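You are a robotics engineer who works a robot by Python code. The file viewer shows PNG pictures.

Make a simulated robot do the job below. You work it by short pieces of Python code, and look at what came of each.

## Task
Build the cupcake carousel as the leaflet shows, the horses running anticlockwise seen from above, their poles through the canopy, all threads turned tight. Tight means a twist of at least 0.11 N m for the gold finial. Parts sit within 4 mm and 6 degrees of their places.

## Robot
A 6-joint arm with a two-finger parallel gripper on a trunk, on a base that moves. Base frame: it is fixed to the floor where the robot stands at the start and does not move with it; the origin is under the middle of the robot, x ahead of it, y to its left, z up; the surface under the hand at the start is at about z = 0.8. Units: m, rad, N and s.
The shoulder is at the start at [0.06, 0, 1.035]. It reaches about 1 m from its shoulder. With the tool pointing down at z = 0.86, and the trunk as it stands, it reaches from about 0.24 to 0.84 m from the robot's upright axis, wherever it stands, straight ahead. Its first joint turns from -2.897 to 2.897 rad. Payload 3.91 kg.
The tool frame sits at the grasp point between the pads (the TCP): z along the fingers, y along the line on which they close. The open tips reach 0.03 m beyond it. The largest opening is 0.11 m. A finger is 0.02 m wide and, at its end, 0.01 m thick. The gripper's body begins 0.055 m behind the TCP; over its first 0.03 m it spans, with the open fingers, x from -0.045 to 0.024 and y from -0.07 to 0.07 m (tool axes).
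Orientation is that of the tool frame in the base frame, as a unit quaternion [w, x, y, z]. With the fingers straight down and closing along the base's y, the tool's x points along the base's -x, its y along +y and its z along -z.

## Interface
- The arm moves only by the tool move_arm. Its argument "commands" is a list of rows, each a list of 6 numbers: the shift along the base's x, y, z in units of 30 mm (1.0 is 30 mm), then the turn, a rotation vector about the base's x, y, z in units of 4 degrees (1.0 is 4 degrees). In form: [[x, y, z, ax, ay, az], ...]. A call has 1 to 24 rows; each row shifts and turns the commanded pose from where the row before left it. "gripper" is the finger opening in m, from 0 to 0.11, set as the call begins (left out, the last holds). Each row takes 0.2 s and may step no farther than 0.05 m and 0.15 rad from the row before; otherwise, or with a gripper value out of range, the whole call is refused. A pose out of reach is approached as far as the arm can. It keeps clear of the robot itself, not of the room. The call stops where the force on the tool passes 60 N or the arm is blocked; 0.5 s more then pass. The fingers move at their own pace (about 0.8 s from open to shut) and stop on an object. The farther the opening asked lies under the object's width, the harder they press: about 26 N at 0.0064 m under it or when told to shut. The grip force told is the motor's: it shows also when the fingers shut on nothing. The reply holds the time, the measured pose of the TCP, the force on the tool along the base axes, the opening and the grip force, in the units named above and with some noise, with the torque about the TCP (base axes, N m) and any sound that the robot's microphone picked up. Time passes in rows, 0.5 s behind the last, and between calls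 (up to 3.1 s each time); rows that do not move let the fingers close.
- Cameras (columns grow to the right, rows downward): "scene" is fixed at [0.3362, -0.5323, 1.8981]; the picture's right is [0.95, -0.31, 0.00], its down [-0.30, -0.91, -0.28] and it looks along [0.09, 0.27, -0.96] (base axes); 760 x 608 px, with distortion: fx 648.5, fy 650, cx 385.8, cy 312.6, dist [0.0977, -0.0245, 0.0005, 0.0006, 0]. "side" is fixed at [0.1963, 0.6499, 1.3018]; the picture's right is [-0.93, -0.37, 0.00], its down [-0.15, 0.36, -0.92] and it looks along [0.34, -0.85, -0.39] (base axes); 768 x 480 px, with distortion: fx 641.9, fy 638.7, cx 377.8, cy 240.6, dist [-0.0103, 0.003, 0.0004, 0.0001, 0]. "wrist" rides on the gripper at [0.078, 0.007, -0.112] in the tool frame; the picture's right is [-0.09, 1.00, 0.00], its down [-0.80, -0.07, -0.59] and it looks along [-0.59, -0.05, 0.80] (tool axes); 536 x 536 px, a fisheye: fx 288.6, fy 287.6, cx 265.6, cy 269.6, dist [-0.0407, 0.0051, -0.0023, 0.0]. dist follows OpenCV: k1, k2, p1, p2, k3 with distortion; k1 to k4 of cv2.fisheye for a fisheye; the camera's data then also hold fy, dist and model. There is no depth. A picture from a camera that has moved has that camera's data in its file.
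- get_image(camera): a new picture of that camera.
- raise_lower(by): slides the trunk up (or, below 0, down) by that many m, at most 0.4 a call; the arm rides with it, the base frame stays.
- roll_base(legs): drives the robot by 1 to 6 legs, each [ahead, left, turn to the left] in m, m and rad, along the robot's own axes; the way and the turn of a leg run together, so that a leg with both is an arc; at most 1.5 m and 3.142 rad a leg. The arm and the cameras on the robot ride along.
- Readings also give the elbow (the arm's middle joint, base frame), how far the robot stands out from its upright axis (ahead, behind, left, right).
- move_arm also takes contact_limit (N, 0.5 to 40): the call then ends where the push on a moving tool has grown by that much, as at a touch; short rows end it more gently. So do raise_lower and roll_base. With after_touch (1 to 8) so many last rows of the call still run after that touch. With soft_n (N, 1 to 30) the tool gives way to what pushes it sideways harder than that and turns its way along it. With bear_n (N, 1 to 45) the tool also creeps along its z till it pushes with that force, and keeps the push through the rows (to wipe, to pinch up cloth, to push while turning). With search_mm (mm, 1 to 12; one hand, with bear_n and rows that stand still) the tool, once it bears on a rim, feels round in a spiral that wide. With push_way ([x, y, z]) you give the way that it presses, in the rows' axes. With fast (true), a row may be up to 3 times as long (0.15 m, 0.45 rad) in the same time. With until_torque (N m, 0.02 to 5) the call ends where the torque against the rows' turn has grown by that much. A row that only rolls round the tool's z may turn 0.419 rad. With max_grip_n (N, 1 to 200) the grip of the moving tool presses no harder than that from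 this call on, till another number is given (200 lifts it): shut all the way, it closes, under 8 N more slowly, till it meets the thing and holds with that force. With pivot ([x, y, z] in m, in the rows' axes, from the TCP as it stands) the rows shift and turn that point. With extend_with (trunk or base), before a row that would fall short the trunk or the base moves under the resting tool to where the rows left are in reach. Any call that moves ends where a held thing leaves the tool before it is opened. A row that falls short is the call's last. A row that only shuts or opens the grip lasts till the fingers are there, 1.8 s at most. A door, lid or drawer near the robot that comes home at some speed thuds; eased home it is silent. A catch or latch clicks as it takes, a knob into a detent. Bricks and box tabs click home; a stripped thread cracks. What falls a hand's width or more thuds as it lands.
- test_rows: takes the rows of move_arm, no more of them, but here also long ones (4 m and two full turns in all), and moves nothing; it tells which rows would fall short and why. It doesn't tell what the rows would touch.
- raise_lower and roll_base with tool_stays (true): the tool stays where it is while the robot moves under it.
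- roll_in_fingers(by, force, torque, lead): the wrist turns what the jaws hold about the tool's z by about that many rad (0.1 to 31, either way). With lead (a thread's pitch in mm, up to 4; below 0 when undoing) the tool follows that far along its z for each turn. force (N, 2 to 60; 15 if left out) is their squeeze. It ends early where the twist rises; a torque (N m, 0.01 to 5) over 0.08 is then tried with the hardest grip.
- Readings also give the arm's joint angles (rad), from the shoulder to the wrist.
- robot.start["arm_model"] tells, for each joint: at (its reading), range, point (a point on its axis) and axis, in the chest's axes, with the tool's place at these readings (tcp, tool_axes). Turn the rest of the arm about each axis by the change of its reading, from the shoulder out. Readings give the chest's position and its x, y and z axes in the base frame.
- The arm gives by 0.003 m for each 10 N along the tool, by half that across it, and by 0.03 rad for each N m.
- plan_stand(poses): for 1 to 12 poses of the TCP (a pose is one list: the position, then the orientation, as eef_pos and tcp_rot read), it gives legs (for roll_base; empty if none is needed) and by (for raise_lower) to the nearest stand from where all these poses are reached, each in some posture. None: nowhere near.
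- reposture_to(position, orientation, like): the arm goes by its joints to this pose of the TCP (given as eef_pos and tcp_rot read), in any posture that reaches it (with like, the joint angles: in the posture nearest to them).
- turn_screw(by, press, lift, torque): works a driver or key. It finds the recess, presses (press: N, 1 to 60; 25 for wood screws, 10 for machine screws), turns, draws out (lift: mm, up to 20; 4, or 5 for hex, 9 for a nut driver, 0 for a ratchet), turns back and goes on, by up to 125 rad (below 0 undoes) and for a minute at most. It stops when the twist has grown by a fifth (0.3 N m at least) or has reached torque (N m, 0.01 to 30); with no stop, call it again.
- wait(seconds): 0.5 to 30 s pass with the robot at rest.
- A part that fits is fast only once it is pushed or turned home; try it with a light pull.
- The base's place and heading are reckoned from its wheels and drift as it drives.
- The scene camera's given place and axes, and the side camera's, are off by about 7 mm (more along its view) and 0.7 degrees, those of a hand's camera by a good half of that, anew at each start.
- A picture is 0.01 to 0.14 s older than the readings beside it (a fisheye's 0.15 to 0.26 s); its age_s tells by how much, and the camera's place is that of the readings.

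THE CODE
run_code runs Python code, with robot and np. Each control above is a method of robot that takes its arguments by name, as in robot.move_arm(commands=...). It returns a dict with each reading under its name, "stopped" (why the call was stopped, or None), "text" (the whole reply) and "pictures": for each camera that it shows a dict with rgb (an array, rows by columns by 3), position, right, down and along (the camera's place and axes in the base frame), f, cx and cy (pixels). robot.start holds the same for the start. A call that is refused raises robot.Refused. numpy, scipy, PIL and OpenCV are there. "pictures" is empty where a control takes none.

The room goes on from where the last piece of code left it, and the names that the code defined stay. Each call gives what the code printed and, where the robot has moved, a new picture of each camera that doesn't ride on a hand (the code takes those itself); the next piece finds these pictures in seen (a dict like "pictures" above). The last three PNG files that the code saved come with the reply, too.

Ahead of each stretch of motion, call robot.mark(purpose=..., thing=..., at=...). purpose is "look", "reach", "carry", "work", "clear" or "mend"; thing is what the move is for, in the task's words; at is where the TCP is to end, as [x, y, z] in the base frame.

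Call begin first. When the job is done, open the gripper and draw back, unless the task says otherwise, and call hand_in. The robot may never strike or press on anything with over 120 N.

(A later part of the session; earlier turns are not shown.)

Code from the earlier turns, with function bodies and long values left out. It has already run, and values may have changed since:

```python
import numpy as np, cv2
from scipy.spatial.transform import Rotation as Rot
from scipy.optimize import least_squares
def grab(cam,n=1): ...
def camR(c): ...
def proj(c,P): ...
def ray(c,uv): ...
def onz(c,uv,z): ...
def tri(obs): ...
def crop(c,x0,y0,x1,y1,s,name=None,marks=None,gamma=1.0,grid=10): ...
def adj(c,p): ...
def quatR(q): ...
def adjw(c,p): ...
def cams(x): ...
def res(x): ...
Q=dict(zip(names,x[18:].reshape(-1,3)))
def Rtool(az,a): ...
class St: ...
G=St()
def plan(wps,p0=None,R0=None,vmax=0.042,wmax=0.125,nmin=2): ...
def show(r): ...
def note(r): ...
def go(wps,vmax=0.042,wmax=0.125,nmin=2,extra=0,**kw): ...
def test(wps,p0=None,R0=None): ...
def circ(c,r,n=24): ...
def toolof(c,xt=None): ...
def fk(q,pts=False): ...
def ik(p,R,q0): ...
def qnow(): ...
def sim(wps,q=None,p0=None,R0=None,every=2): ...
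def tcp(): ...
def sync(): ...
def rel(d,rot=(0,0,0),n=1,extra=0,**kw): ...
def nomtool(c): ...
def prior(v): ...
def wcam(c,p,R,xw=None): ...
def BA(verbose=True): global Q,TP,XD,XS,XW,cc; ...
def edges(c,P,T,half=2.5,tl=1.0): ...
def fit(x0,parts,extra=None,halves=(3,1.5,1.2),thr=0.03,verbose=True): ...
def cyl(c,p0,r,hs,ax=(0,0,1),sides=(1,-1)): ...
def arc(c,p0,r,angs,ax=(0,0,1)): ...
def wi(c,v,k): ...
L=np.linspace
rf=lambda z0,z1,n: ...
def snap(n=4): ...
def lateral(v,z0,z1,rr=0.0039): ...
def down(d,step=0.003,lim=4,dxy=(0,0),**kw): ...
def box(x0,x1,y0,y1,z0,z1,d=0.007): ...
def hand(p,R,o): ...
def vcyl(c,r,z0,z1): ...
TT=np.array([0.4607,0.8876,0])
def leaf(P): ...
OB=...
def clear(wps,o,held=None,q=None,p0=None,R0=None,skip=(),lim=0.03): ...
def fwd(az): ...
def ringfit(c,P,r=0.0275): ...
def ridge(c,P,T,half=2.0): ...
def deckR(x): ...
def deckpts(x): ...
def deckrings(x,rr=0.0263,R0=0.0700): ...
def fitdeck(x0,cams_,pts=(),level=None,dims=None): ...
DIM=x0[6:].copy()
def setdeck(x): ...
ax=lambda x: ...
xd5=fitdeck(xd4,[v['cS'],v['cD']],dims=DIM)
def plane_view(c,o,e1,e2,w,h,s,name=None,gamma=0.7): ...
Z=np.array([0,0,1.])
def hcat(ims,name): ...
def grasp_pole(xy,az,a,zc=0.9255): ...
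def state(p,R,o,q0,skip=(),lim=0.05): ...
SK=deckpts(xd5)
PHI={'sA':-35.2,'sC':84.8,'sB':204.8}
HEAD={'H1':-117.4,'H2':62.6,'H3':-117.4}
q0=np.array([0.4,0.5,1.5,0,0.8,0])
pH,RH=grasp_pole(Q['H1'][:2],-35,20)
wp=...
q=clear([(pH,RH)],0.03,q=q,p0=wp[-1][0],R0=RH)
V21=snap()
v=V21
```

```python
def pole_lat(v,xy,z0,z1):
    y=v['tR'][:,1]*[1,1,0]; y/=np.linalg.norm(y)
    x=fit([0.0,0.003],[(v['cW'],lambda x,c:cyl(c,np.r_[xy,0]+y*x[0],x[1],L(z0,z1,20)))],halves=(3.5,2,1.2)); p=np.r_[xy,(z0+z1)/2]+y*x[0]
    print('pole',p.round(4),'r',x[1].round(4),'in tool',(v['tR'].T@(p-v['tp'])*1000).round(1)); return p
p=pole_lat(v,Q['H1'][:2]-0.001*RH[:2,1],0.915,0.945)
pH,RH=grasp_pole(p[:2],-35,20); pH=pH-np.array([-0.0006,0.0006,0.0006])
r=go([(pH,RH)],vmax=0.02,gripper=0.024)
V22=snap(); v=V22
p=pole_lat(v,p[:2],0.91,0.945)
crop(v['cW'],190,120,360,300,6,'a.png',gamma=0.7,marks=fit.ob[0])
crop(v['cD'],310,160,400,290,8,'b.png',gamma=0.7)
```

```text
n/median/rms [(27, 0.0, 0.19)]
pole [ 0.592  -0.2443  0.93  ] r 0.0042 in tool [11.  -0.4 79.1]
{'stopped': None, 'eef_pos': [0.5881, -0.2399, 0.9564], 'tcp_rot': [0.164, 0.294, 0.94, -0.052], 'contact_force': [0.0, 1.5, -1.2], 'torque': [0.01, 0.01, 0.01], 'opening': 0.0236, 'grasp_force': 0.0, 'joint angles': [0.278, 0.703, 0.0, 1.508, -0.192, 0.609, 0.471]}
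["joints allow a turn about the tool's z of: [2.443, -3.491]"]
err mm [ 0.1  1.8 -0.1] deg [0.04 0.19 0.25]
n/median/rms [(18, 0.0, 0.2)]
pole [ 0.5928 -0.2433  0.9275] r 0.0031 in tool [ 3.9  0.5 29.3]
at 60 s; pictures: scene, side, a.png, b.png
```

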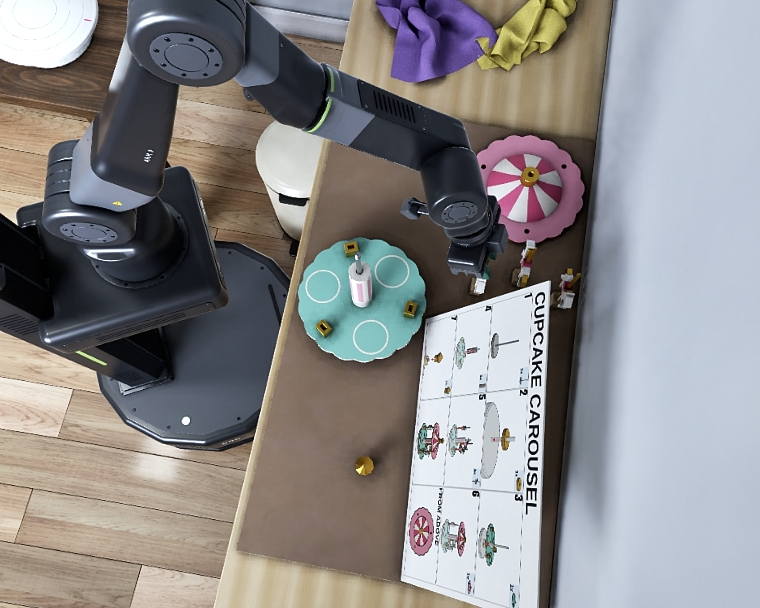

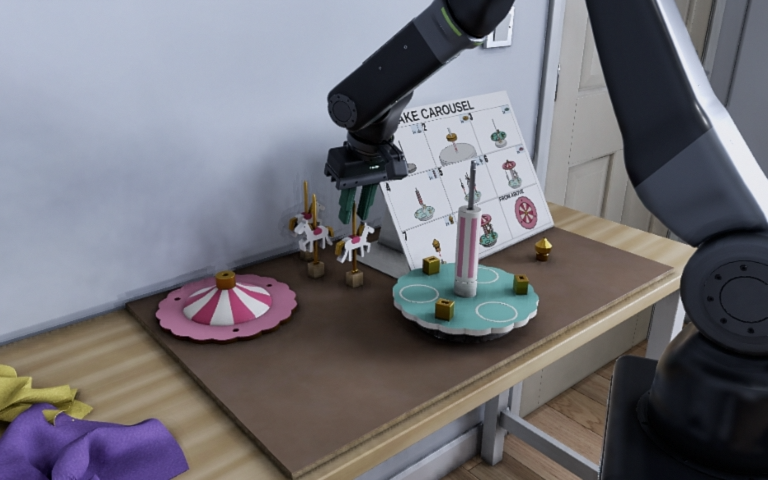

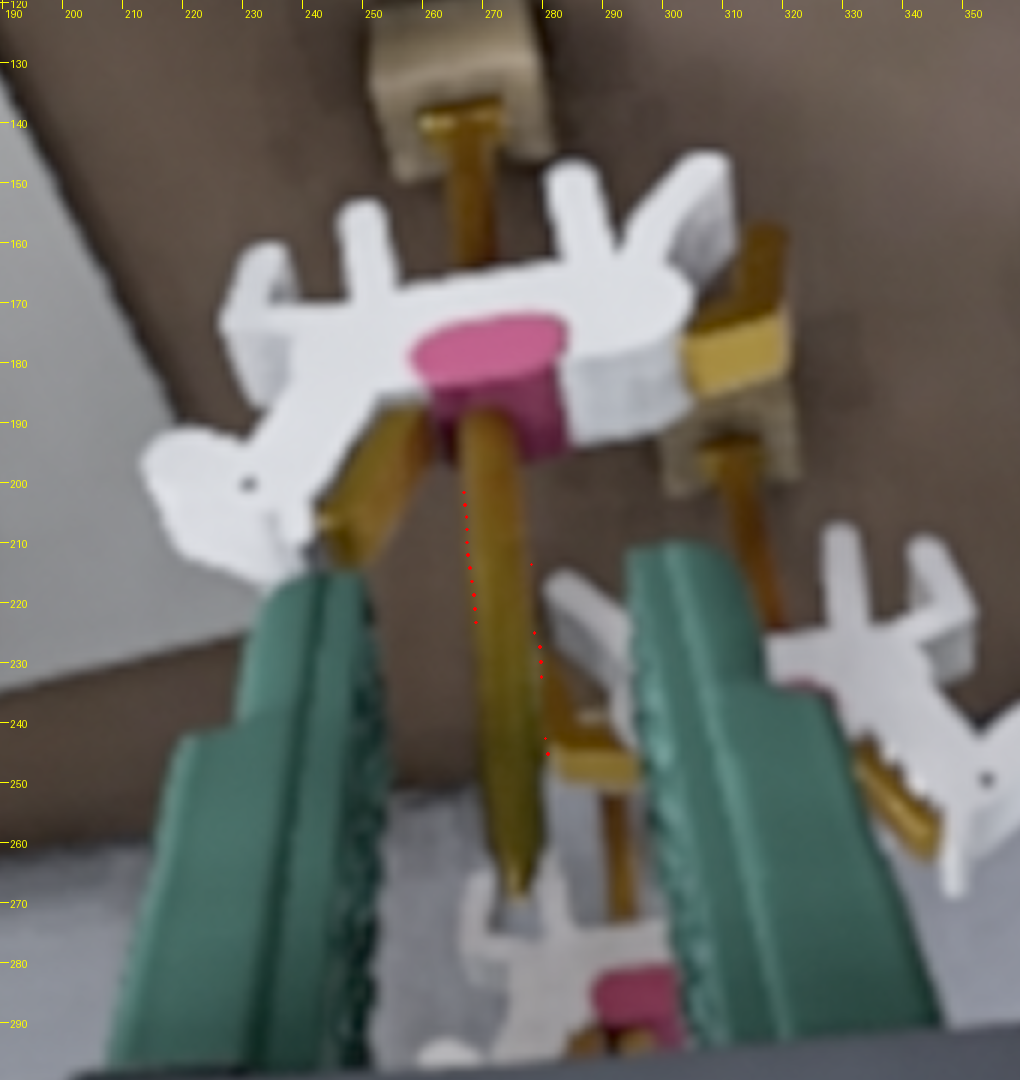

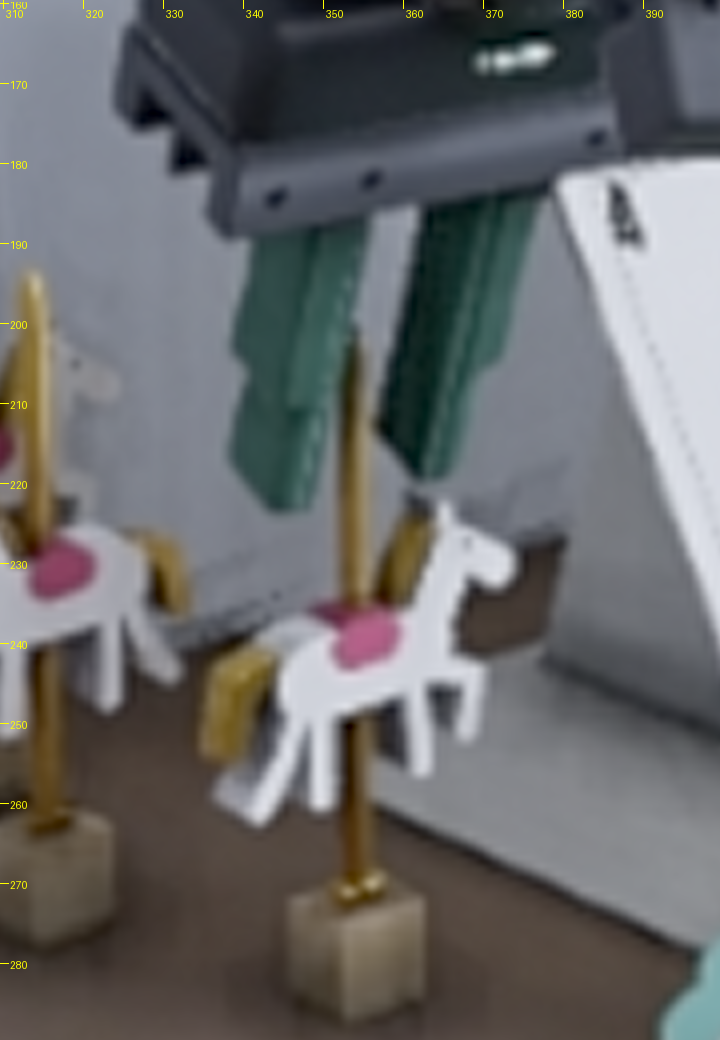

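```python
r=rel([0,0,0],gripper=0.0)
V23=snap(3)
robot.mark(purpose='carry',thing='first horse',at=grasp_pole(SK['sB'][:2],17,20,0.9655)[0].tolist())
r=go([(G.p+[0,0,0.04],G.R)],vmax=0.008,extra=2)
V24=snap(); v=V24
hcat([crop(V23['cW'],200,80,350,300,4.5,gamma=0.7),crop(v['cW'],200,80,350,300,4.5,gamma=0.7)],'a.png')
crop(v['cD'],310,160,400,300,8,'b.png',gamma=0.7)
```

```text
{'stopped': None, 'eef_pos': [0.5881, -0.2403, 0.9566], 'tcp_rot': [0.163, 0.294, 0.94, -0.051], 'contact_force': [0.0, 0.8, 0.1], 'torque': [-0.03, -0.02, -0.01], 'opening': 0.0047, 'grasp_force': 25.8, 'joint angles': [0.278, 0.703, 0.0, 1.506, -0.192, 0.613, 0.468]}
['mean force: [-0.12, -0.23, 0.01]', "joints allow a turn about the tool's z of: [2.443, -3.491]"]
{'stopped': None, 'eef_pos': [0.5868, -0.2405, 0.9979], 'tcp_rot': [0.163, 0.294, 0.94, -0.051], 'contact_force': [-1.5, -0.6, -0.7], 'torque': [0.02, 0.04, 0.01], 'opening': 0.0047, 'grasp_force': 25.7, 'joint angles': [0.278, 0.641, 0.0, 1.47, -0.168, 0.71, 0.438]}
['mean force: [-0.25, -0.05, -0.02]', "joints allow a turn about the tool's z of: [2.443, -3.316]"]
err mm [-1.2  1.2  1.4] deg [0.18 0.27 0.26]
at 63 s; pictures: scene, side, a.png, b.png
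```

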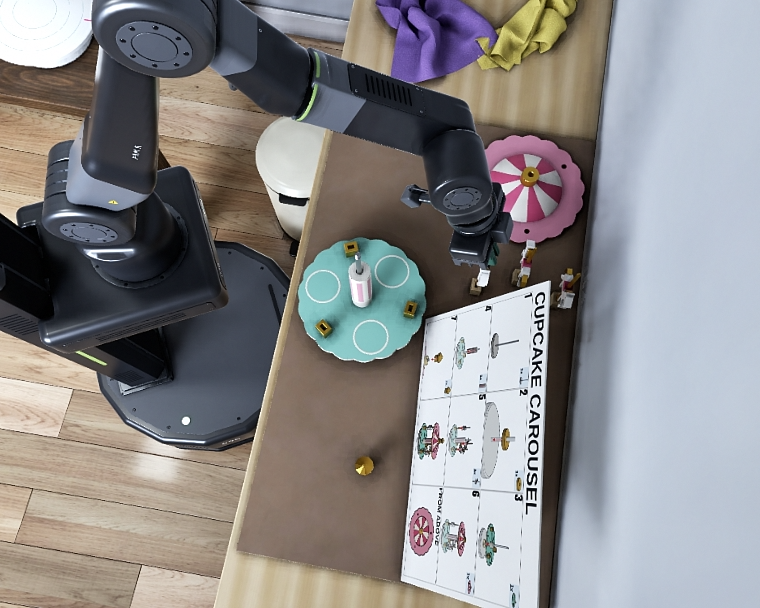

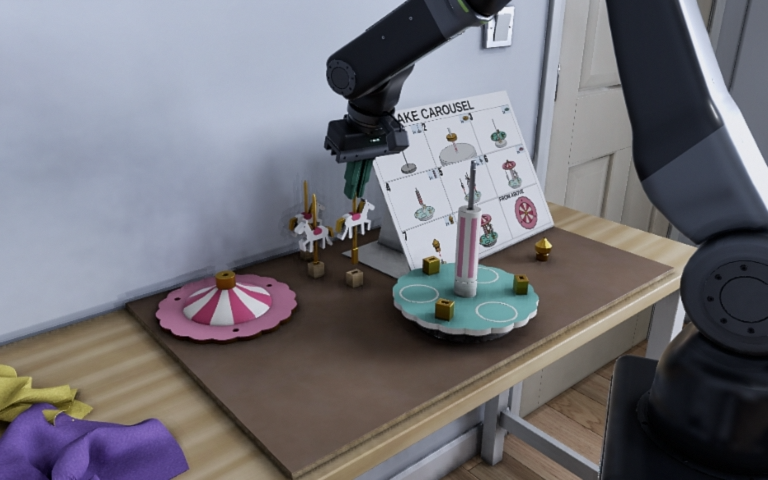

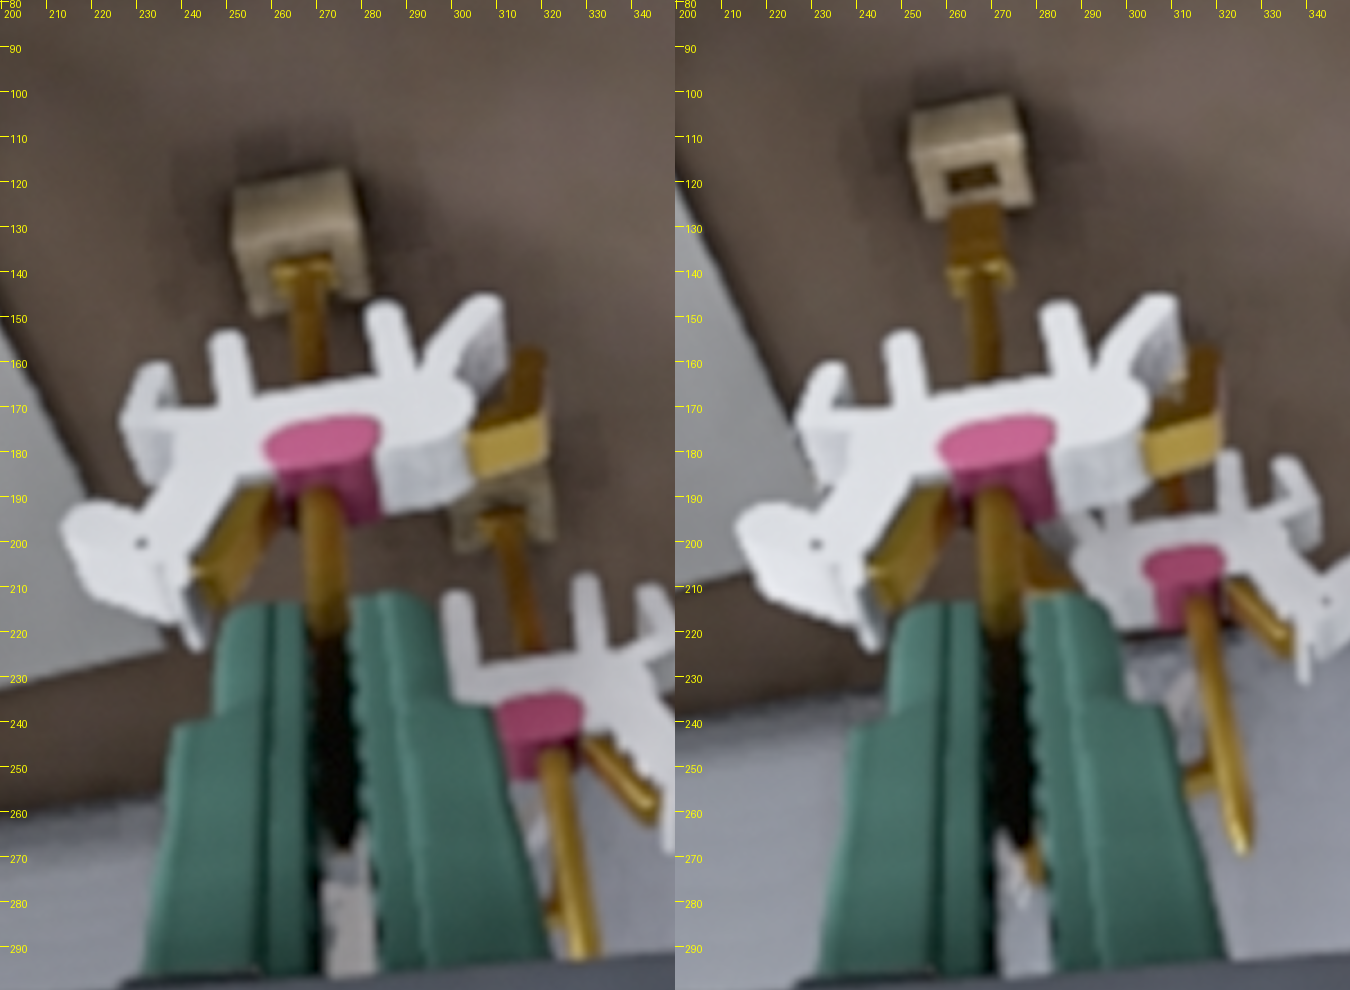

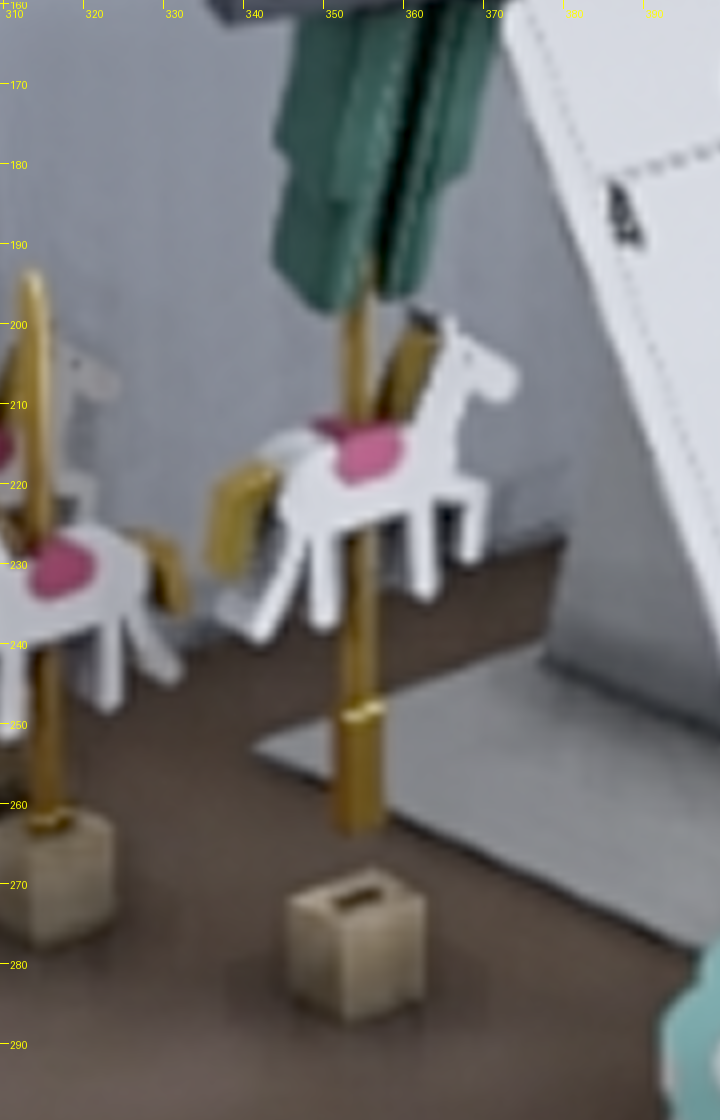

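```python
def horseR(x): return Rot.from_rotvec([x[3],x[4],0]).as_matrix()@Rot.from_rotvec([0,0,x[5]]).as_matrix()
TW,TH,TL=0.005,0.0025,0.024
def tab_sides(c,x,hs=L(.003,.02,10)):
    R=horseR(x); cor=np.array([[a,b,0] for a in(-TW,TW) for b in(-TH,TH)])@R.T+x[:3]
    v=x[:3]-c['position']; s=np.cross(v,R[:,2]); d=(cor-x[:3])@s
    P=np.concatenate([cor[i]+np.outer(hs,R[:,2]) for i in (d.argmin(),d.argmax())]); return P,np.tile(R[:,2],(len(P),1))
def tab_bottom(c,x):
    R=horseR(x); sg=np.sign((c['position']-x[:3])@R[:,1]); P=x[:3]+sg*TH*R[:,1]+np.outer(L(-.003,.003,7),R[:,0]); return P,np.tile(R[:,0],(7,1))
def pole_sides(c,x,h0,h1,n=12): return cyl(c,x[:3],.003,L(h0,h1,n),horseR(x)[:,2])
v=V24
x0=np.r_[0.5922,-0.2440,0.850,0,0,np.radians(-117.4)]
parts=[(v['cW'],lambda x,c:tab_sides(c,x,L(.008,.02,8))),(v['cW'],lambda x,c:tab_bottom(c,x)),(v['cW'],lambda x,c:pole_sides(c,x,.034,.055)),(v['cW'],lambda x,c:pole_sides(c,x,.098,.112,8)),
(v['cD'],lambda x,c:tab_sides(c,x)),(v['cD'],lambda x,c:tab_bottom(c,x)),(v['cD'],lambda x,c:pole_sides(c,x,.028,.048)),(v['cD'],lambda x,c:pole_sides(c,x,.098,.112,8))]
xh=fit(x0,parts,extra=lambda x:[x[3]/0.01,x[4]/0.01,(x[5]-x0[5])/0.005],thr=0.015); print(xh[:3].round(4),np.degrees(xh[3:]).round(2),fit.sd.round(4))
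hcat([crop(v['cW'],240,100,300,220,8,gamma=0.6,marks=np.concatenate(fit.ob[:4])),crop(v['cD'],335,190,375,280,10,gamma=0.6,marks=np.concatenate(fit.ob[4:]))],'a.png')
gT=v['tR'].T@(xh[:3]-v['tp']); RT=v['tR'].T@horseR(xh); print('tab in tool',gT)
HP=np.r_[box(-.005,.005,-.0025,.0025,0,.024,.004),box(-.003,.003,-.003,.003,.024,.149,.006),box(-.036,.036,-.007,.007,.05,.111,.006)]
def place_pose(s,phi,h,gT,RT):
    R=Rot.from_rotvec([0,0,np.radians(phi+90)]).as_matrix()@RT.T; return np.r_[s[:2],s[2]+h]-R@gT,R
pB,RB=place_pose(SK['sB'],PHI['sB'],0.010,gT,RT)
wp=[(G.p+[-0.035,0.012,0.05],G.R),([0.46,-0.275,1.075],Rtool(-15,20)),([0.37,-0.29,1.075],Rtool(3,20)),(pB+[0.004,-0.006,0.02],RB),(pB,RB)]
q=clear(wp,0.006,held=HP@RT.T+gT,skip=('H1','H1b'))
```

```text
n/median/rms [(11, -0.11, 0.54), (7, -0.09, 0.11), (12, 0.0, 0.2), (14, 0.0, 0.44), (14, 0.1, 0.19), (7, 0.15, 0.22), (23, 0.06, 0.56), (14, -0.02, 0.39)]
[ 0.5921 -0.2451  0.8485] [  -0.27    0.19 -117.4 ] [0.0002 0.0002 0.0004 0.003  0.0033 0.005 ]
tab in tool [ 0.0433658  -0.00022864  0.1419882 ]
rows 11 / 33 near: {'held-col': (24, 20), 'held-leaf': (24, 0), 'held-sB': (10, 32), 'held-H2b': (26, 0)}
 q min [ 0.27  0.2   1.47 -0.17  0.71 -1.3   0.  ] max [0.79 0.65 1.86 0.38 1.   0.45 0.  ] end [ 0.79  0.22  1.86  0.38  0.94 -1.3 ]
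at 63 s; pictures: a.png
```

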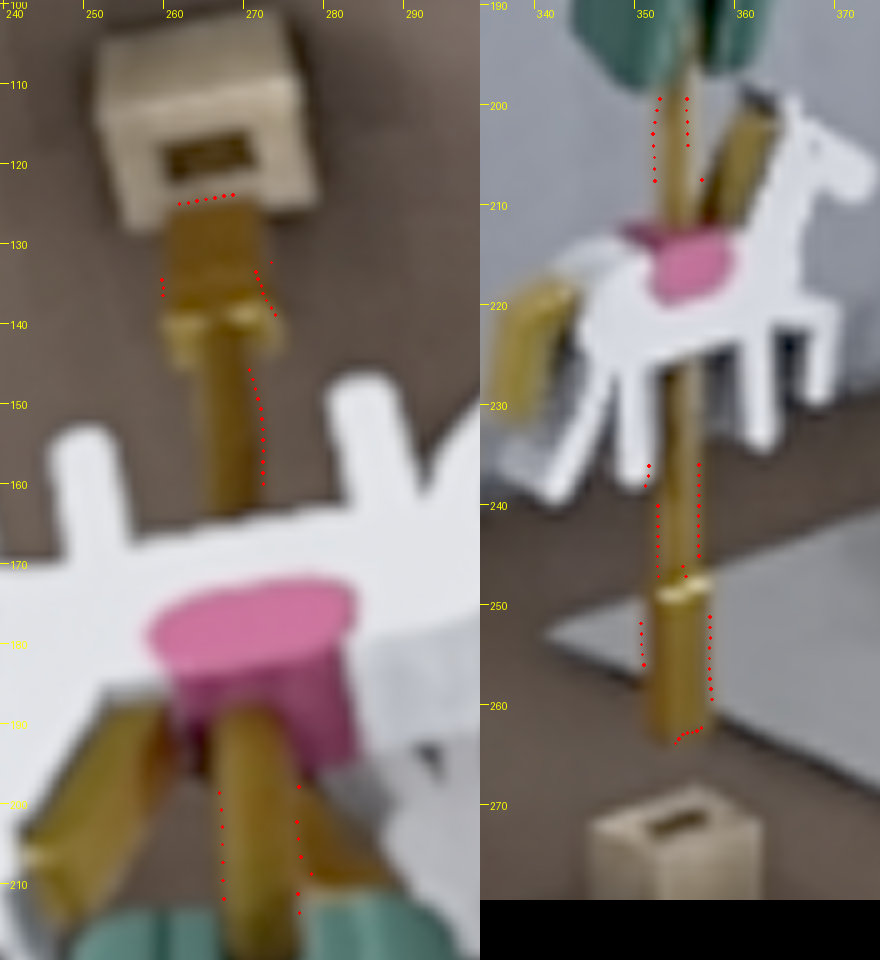

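```python
pB=pB-np.array([-0.0005,0.0008,0.0003]); wp[-1]=(pB,RB)
r=go(wp,vmax=0.032)
V25=snap(6); v=V25
xd6=fitdeck(xd5,[v['cS'],v['cD']],dims=DIM,level=0.002)
crop(v['cW'],215,85,325,215,8,'a.png',gamma=0.6)
crop(v['cD'],490,170,560,300,8,'b.png',gamma=0.6)
crop(v['cS'],280,280,360,360,10,'c.png',gamma=0.6)
```

```text
{'stopped': None, 'eef_pos': [0.3115, -0.2497, 1.0306], 'tcp_rot': [0.169, -0.148, 0.974, 0.029], 'contact_force': [0.7, 0.5, -0.8], 'torque': [-0.03, 0.0, 0.01], 'opening': 0.0047, 'grasp_force': 25.7, 'joint angles': [0.784, 0.218, 0.0, 1.864, 0.382, 0.934, -1.293]}
["joints allow a turn about the tool's z of: [4.189, -1.571]"]
err mm [ 0.4  0.6 -0.3] deg [ 0.06 -0.04 -0.09]
[(154, 0.1), (144, 0.1)] []
deck [ 0.39423 -0.21116  0.84872] tilt deg [-0.01  0.03] angle A -35.16 [0.02833 0.06998]
at 66 s; pictures: scene, side, a.png, b.png, c.png
```

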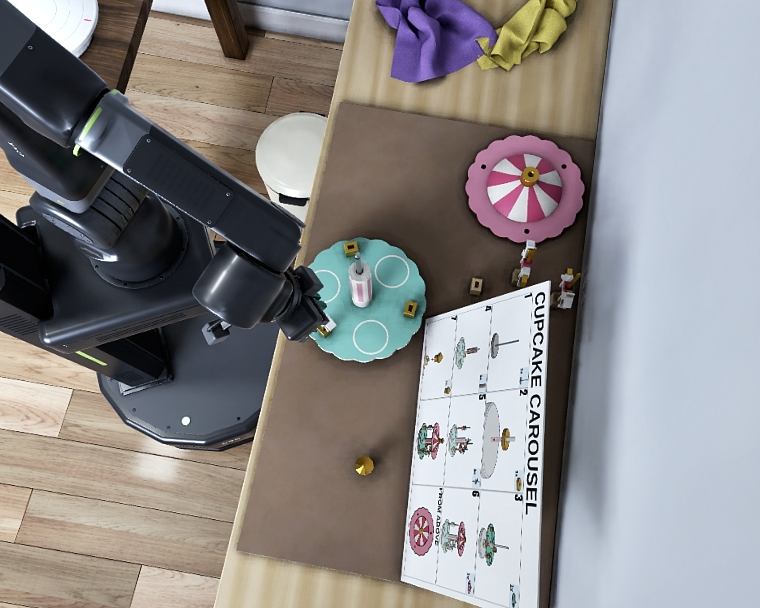

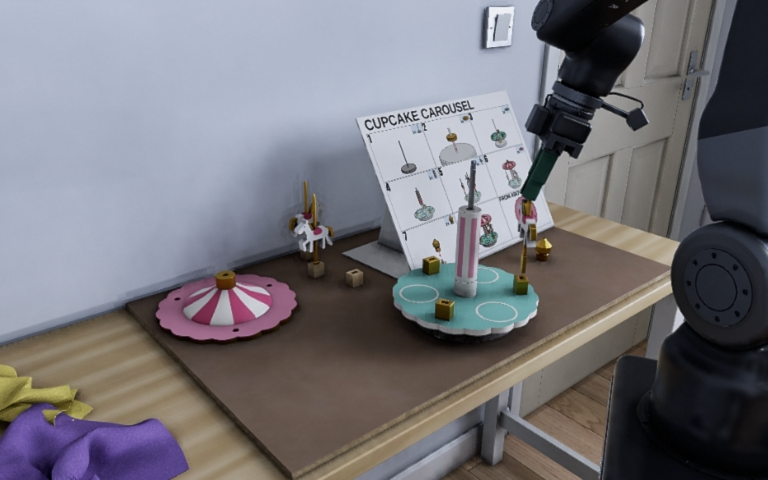

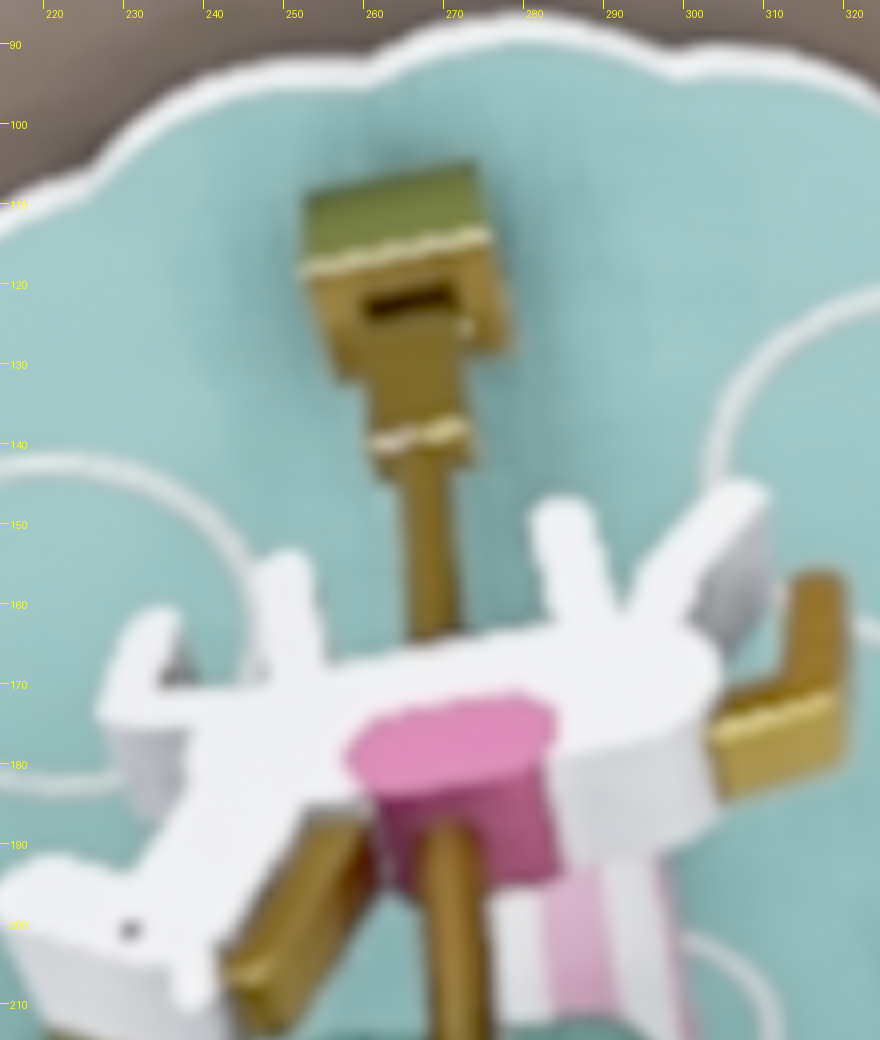

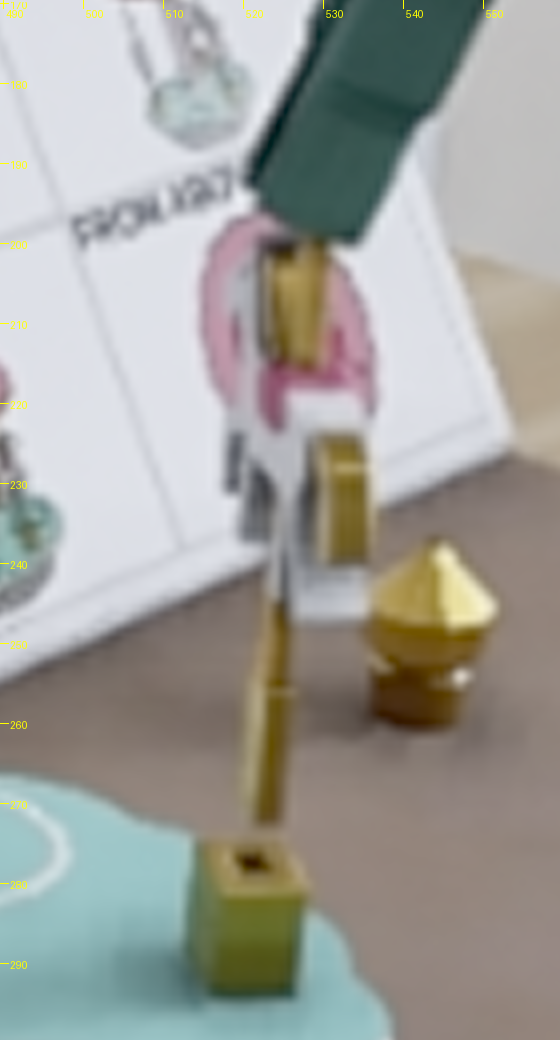

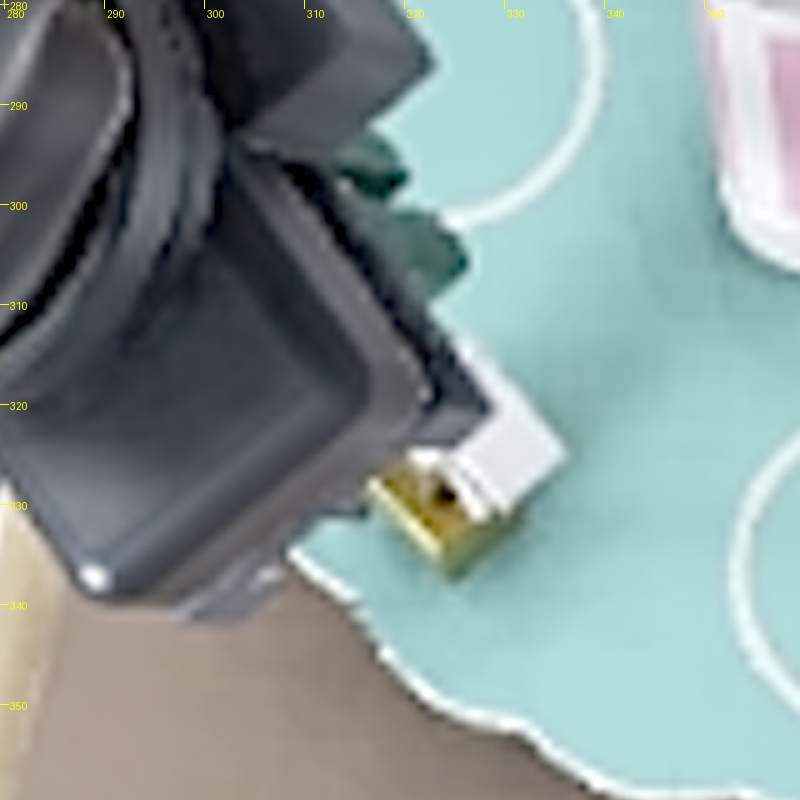

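```python
def register(v,xdk):
    P,T=deckrings(xdk,xdk[6],xdk[7]); e=np.zeros(6); p0,R0=prior(v)
    cam=lambda e:wcam(v['W'],p0+e[:3],Rot.from_rotvec(e[3:]).as_matrix()@R0)
    for h in (3,1.5,1.2):
        q,n,g=ridge(cam(e),P,T,half=h); m=g>0.04
        s=least_squares(lambda e:np.r_[((proj(cam(e),P)-q)*n).sum(1)[m]/0.5,e[:3]/0.0007,e[3:]/0.0012],e,x_scale=0.001,loss='cauchy',f_scale=1.5); e=s.x
    print('register',m.sum(),'med',np.median(np.abs(s.fun[:-6]*0.5)).round(2),(e*1000).round(2))
    v['tp']=p0+e[:3]; v['tR']=Rot.from_rotvec(e[3:]).as_matrix()@R0; v['cW']=cam(e)
def sock_outline(xdk,k,a=.0107,b=.0083):
    s=deckpts(xdk)[k]; u=(s-xdk[:3])*[1,1,0]; u/=np.linalg.norm(u); t=np.cross(Z,u)
    return np.array([s+i*a*t+j*b*u for i in(-1,1) for j in(-1,1)]+[s+i*.0053*t+j*.003*u for i in(-1,1) for j in(-1,1)]),u,t
def fit_horse(v,gT,RT,useD=True,useS=False,thr=0.02):
    R=v['tR']@RT; yaw=np.arctan2(R[1,0],R[0,0]); x0=np.r_[v['tp']+v['tR']@gT,-R[1,2],R[0,2],yaw]
    parts=[(v['cW'],lambda x,c:tab_sides(c,x,L(.014,.022,8))),(v['cW'],lambda x,c:tab_bottom(c,x)),(v['cW'],lambda x,c:pole_sides(c,x,.036,.055)),(v['cW'],lambda x,c:pole_sides(c,x,.098,.112,8))]
    if useD: parts+=[(v['cD'],lambda x,c:tab_sides(c,x)),(v['cD'],lambda x,c:pole_sides(c,x,.028,.042,8))]
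    x=fit(x0,parts,extra=lambda x:[(x[3]-x0[3])/0.005,(x[4]-x0[4])/0.005,(x[5]-x0[5])/0.005,(x[2]-x0[2])/0.0006]+list((x[:2]-x0[:2])/0.001),thr=thr,halves=(2,1.2,1.0))
    print('tab',x[:3].round(4),np.degrees(x[3:]).round(2),'moved',((x[:3]-x0[:3])*1000).round(2))
    return x
v=V25; register(v,xd6); xh=fit_horse(v,gT,RT)
so,u,t=sock_outline(xd6,'sB'); d=deckpts(xd6)['sB']-xh[:3]; print('socket-tab: radial, tangential, z',d@u*1000,d@t*1000,d[2]*1000)
hcat([crop(v['cW'],240,100,300,170,12,gamma=0.6,marks=np.concatenate(fit.ob[:4]+[proj(v['cW'],so)])),crop(v['cD'],505,240,540,298,14,gamma=0.6,marks=np.concatenate(fit.ob[4:]+[proj(v['cD'],so)]))],'a.png')
```

```text
register 115 med 0.09 [-1.2  -0.54  0.74  0.15  0.46 -0.82]
n/median/rms [(15, -0.34, 0.57), (7, 0.01, 0.06), (24, 0.07, 0.2), (15, 0.0, 0.44), (14, 0.04, 0.55), (9, 0.0, 0.28)]
tab [ 0.3159 -0.2471  0.8821] [ -0.49   2.5  -65.33] moved [-0.12  0.17 -0.81]
socket-tab: radial, tangential, z -1.1646317180636323 0.3098786148297087 -9.227736149287402
at 66 s; pictures: a.png
```

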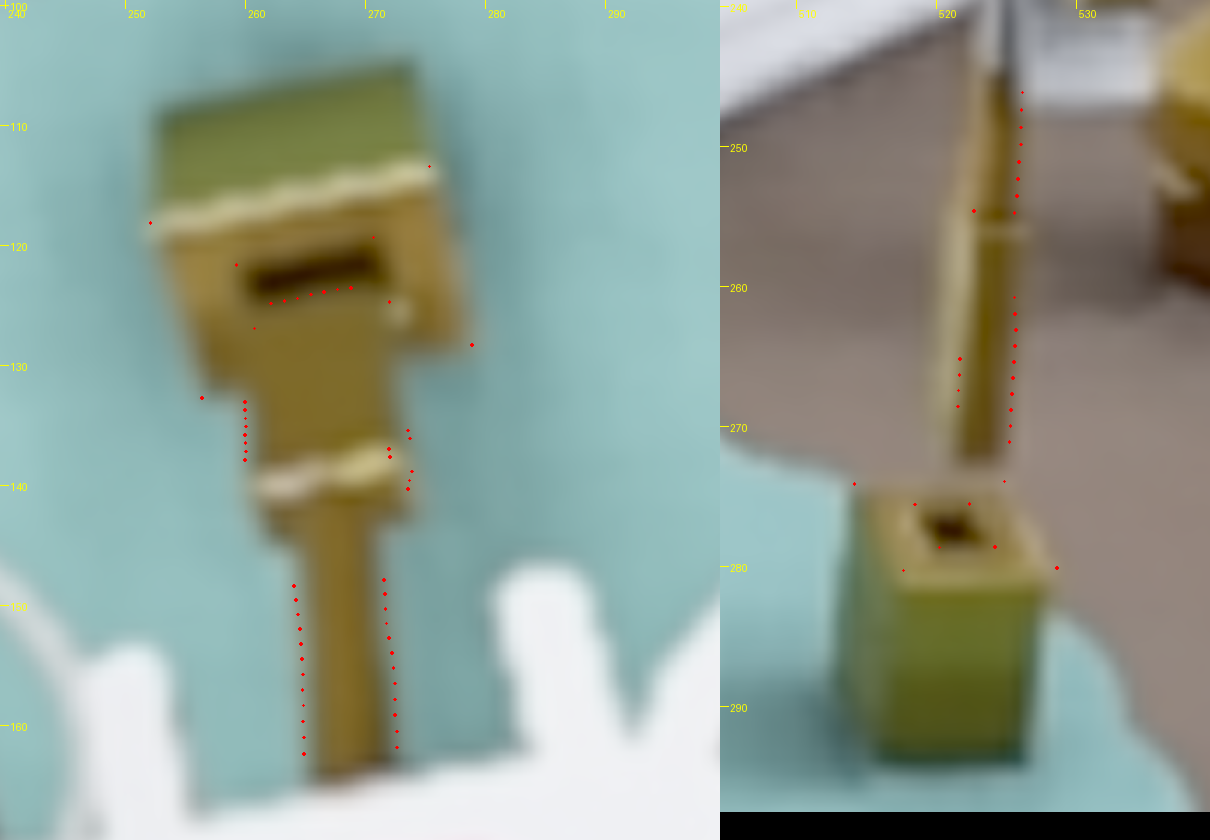

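```python
dd=(-0.0012*u+0.0003*t)[:2]
z0=G.p[2]
r=down(0.031,0.003,3.5,dxy=dd)
V26=snap(4); v=V26; print('sank',V25['tp'][2]-v['tp'][2])
hcat([crop(v['cW'],225,100,325,215,7,gamma=0.6),crop(v['cD'],495,200,550,298,8,gamma=0.6)],'a.png')
```

```text
{'stopped': None, 'eef_pos': [0.3112, -0.25, 0.9994], 'tcp_rot': [0.169, -0.147, 0.974, 0.029], 'contact_force': [0.7, 0.3, -0.4], 'torque': [0.03, -0.05, 0.01], 'opening': 0.0047, 'grasp_force': 26.0, 'joint angles': [0.789, 0.281, 0.0, 1.899, 0.417, 0.845, -1.349]}
["joints allow a turn about the tool's z of: [4.363, -1.571]"]
sank 0.03176486675300516
at 69 s; pictures: scene, side, a.png
```

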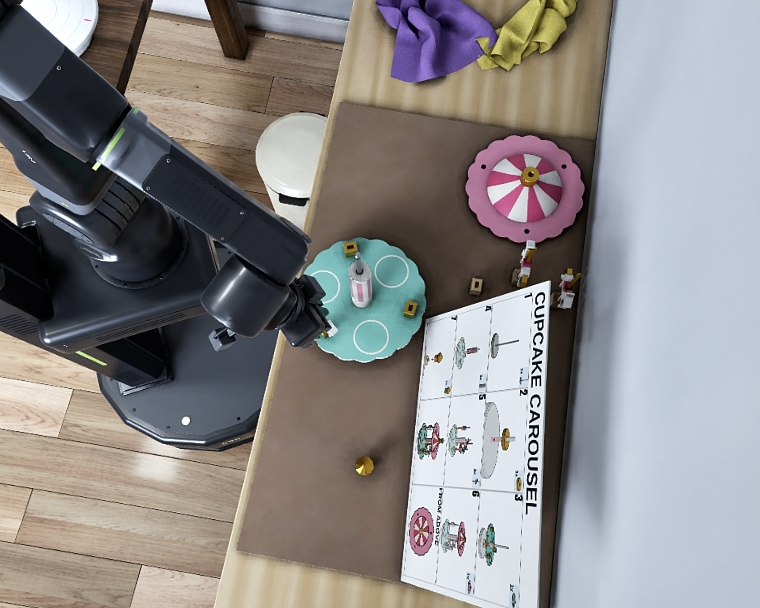

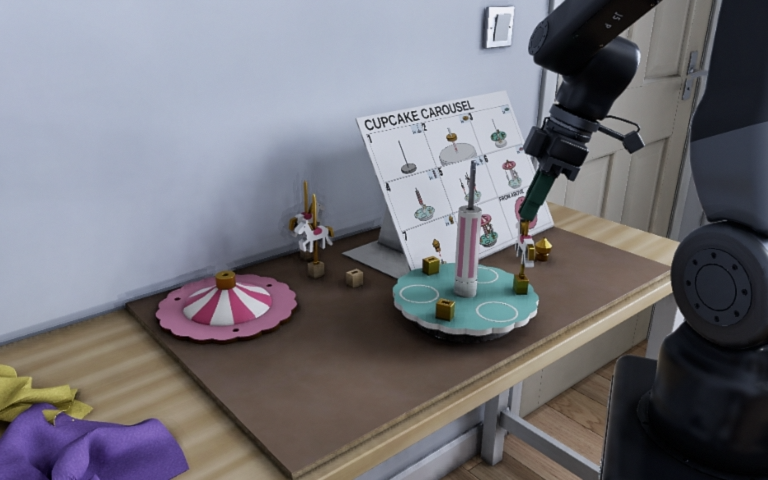

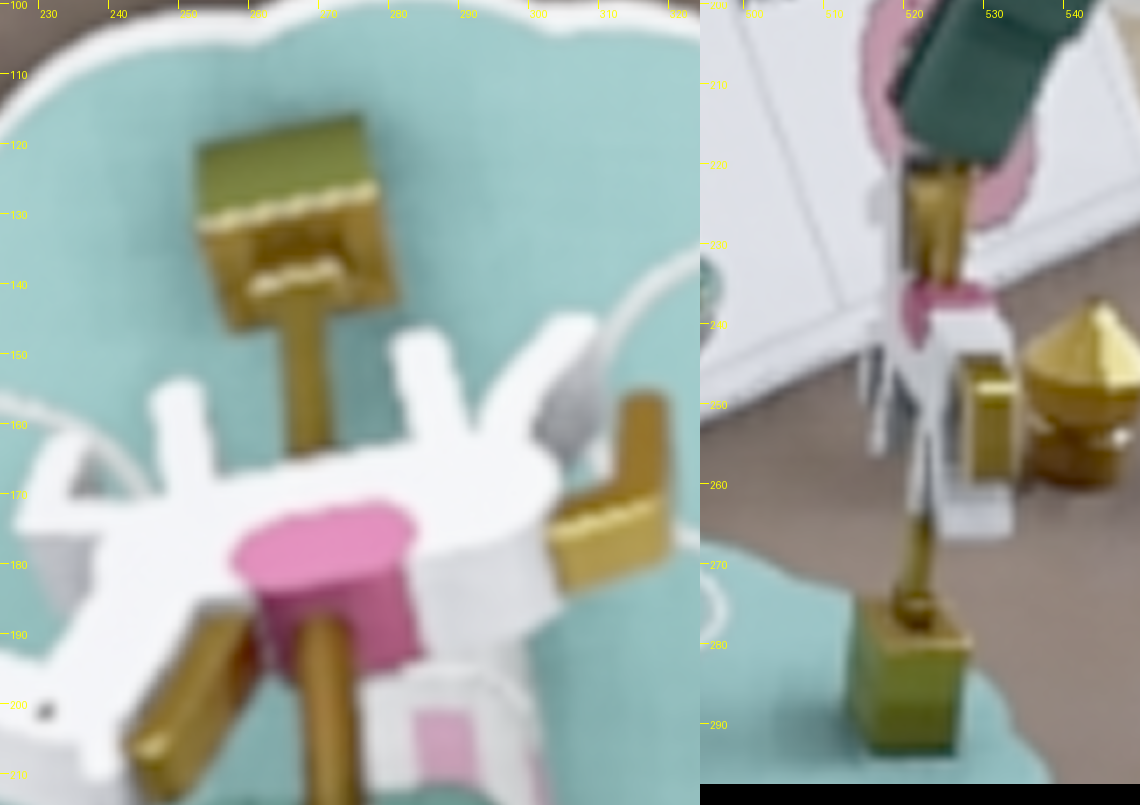

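```python
r=down(0.0045,0.0015,3,)
V27=snap(4); v=V27; print('sank',V25['tp'][2]-v['tp'][2])
xd7=fitdeck(xd6,[v['cS'],v['cD']],dims=DIM)
hcat([crop(v['cW'],225,100,325,215,7,gamma=0.6),crop(v['cD'],495,200,550,298,8,gamma=0.6)],'a.png')
```

```text
{'stopped': None, 'eef_pos': [0.3119, -0.2498, 0.9962], 'tcp_rot': [0.168, -0.148, 0.974, 0.029], 'contact_force': [-0.1, -0.6, 1.1], 'torque': [0.04, -0.01, 0.03], 'opening': 0.0047, 'grasp_force': 26.0, 'joint angles': [0.787, 0.288, 0.0, 1.902, 0.417, 0.836, -1.353]}
["joints allow a turn about the tool's z of: [4.363, -1.571]"]
sank 0.035908339175787396
[(156, 0.0), (145, 0.1)] []
deck [ 0.39394 -0.21145  0.84899] tilt deg [ 0.51 -0.7 ] angle A -34.53 [0.02833 0.06998]
at 70 s; pictures: scene, side, a.png
```

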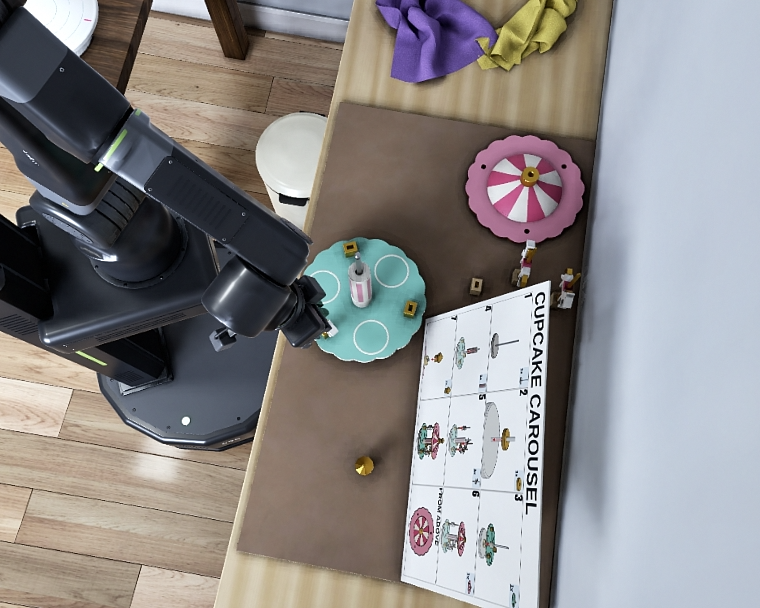

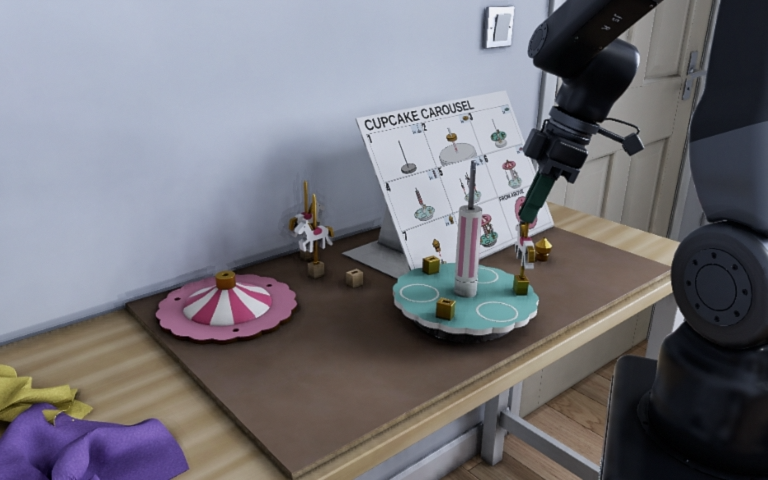

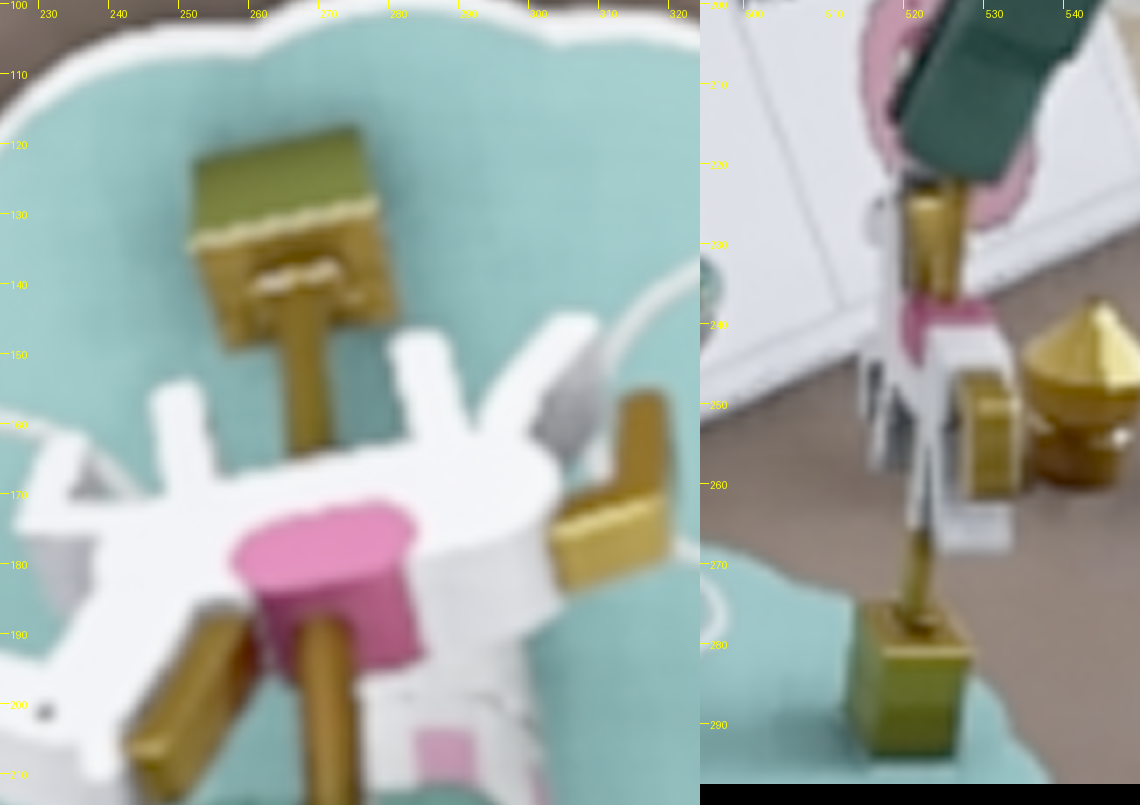

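```python
for k in('H1','H1b'): OB.pop(k)
OB['hB']=vcyl(SK['sB'],.003,.8,1.0); OB['hBb']=vcyl(SK['sB'],.035,.898,.961); OB['blk1']=vcyl(Q['H1'],.014,.8,.833)
pH,RH=grasp_pole(Q['H2'][:2],-27.4,0)
wp=[(G.p+[-0.004,-0.001,0.065],G.R),([0.40,-0.225,1.125],Rtool(0,14)),([0.585,-0.205,1.095],Rtool(-20,4)),(pH+0.004*TT+[0,0,0.05],RH)]
q=clear(wp,0.024)
robot.mark(purpose='clear',thing='first horse',at=wp[0][0].tolist())
r=rel([0,0,0],gripper=0.024)
robot.mark(purpose='reach',thing='second horse',at=pH.tolist())
r=go(wp,vmax=0.038)
V28=snap(); v=V28; print(v['tp']-G.p)
xd7=fitdeck(xd7,[v['cS'],v['cD']],dims=DIM)
p=pole_lat(v,Q['H2'][:2],0.91,0.945)
crop(v['cW'],150,60,410,300,5,'a.png',gamma=0.7,marks=np.r_[fit.ob[0],proj(v['cW'],[Q[k] for k in('H2','H3')])])
```

```text
rows 14 / 47 near: {'hand-leaf': (23, 46), 'arm-wall': (10, 46), 'hand-H2': (16, 46), 'hand-hB': (7, 0), 'hand-hBb': (3, 0)}
 q min [ 0.25  0.12  0.86 -0.01  0.84 -1.36  0.  ] max [0.8  0.92 1.9  0.42 1.36 0.19 0.  ] end [0.29 0.92 0.86 0.   1.36 0.19]
{'stopped': None, 'eef_pos': [0.3105, -0.2491, 0.9957], 'tcp_rot': [0.168, -0.148, 0.974, 0.029], 'contact_force': [-0.3, -1.2, 0.5], 'torque': [0.01, 0.0, -0.05], 'opening': 0.0239, 'grasp_force': 0.1, 'joint angles': [0.789, 0.29, 0.0, 1.902, 0.419, 0.836, -1.356]}
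['mean force: [-0.05, -0.05, 0.8]', "joints allow a turn about the tool's z of: [4.363, -1.571]"]
{'stopped': None, 'eef_pos': [0.6689, -0.2459, 1.0049], 'tcp_rot': [0.0, 0.237, 0.971, 0.0], 'contact_force': [0.5, -0.2, 0.5], 'torque': [-0.01, 0.02, 0.01], 'opening': 0.0239, 'grasp_force': 0.1, 'joint angles': [0.284, 0.915, 0.0, 0.871, -0.002, 1.354, 0.195]}
["joints allow a turn about the tool's z of: [2.793, -3.142]"]
err mm [-0.9  1.6 -0.6] deg [ 0.    0.   -0.03]
[-0.00129563  0.00125592 -0.00051845]
[(180, 0.05), (145, 0.1)] []
deck [ 0.39402 -0.21133  0.8487 ] tilt deg [ 0.   -0.01] angle A -34.33 [0.02833 0.06998]
n/median/rms [(0, 0.0, 0.0)]
pole [1.0324 0.4507 0.9275] r 0.7875 in tool [ -1.7 786.3  76.8]
at 75 s; pictures: scene, side, a.png
```

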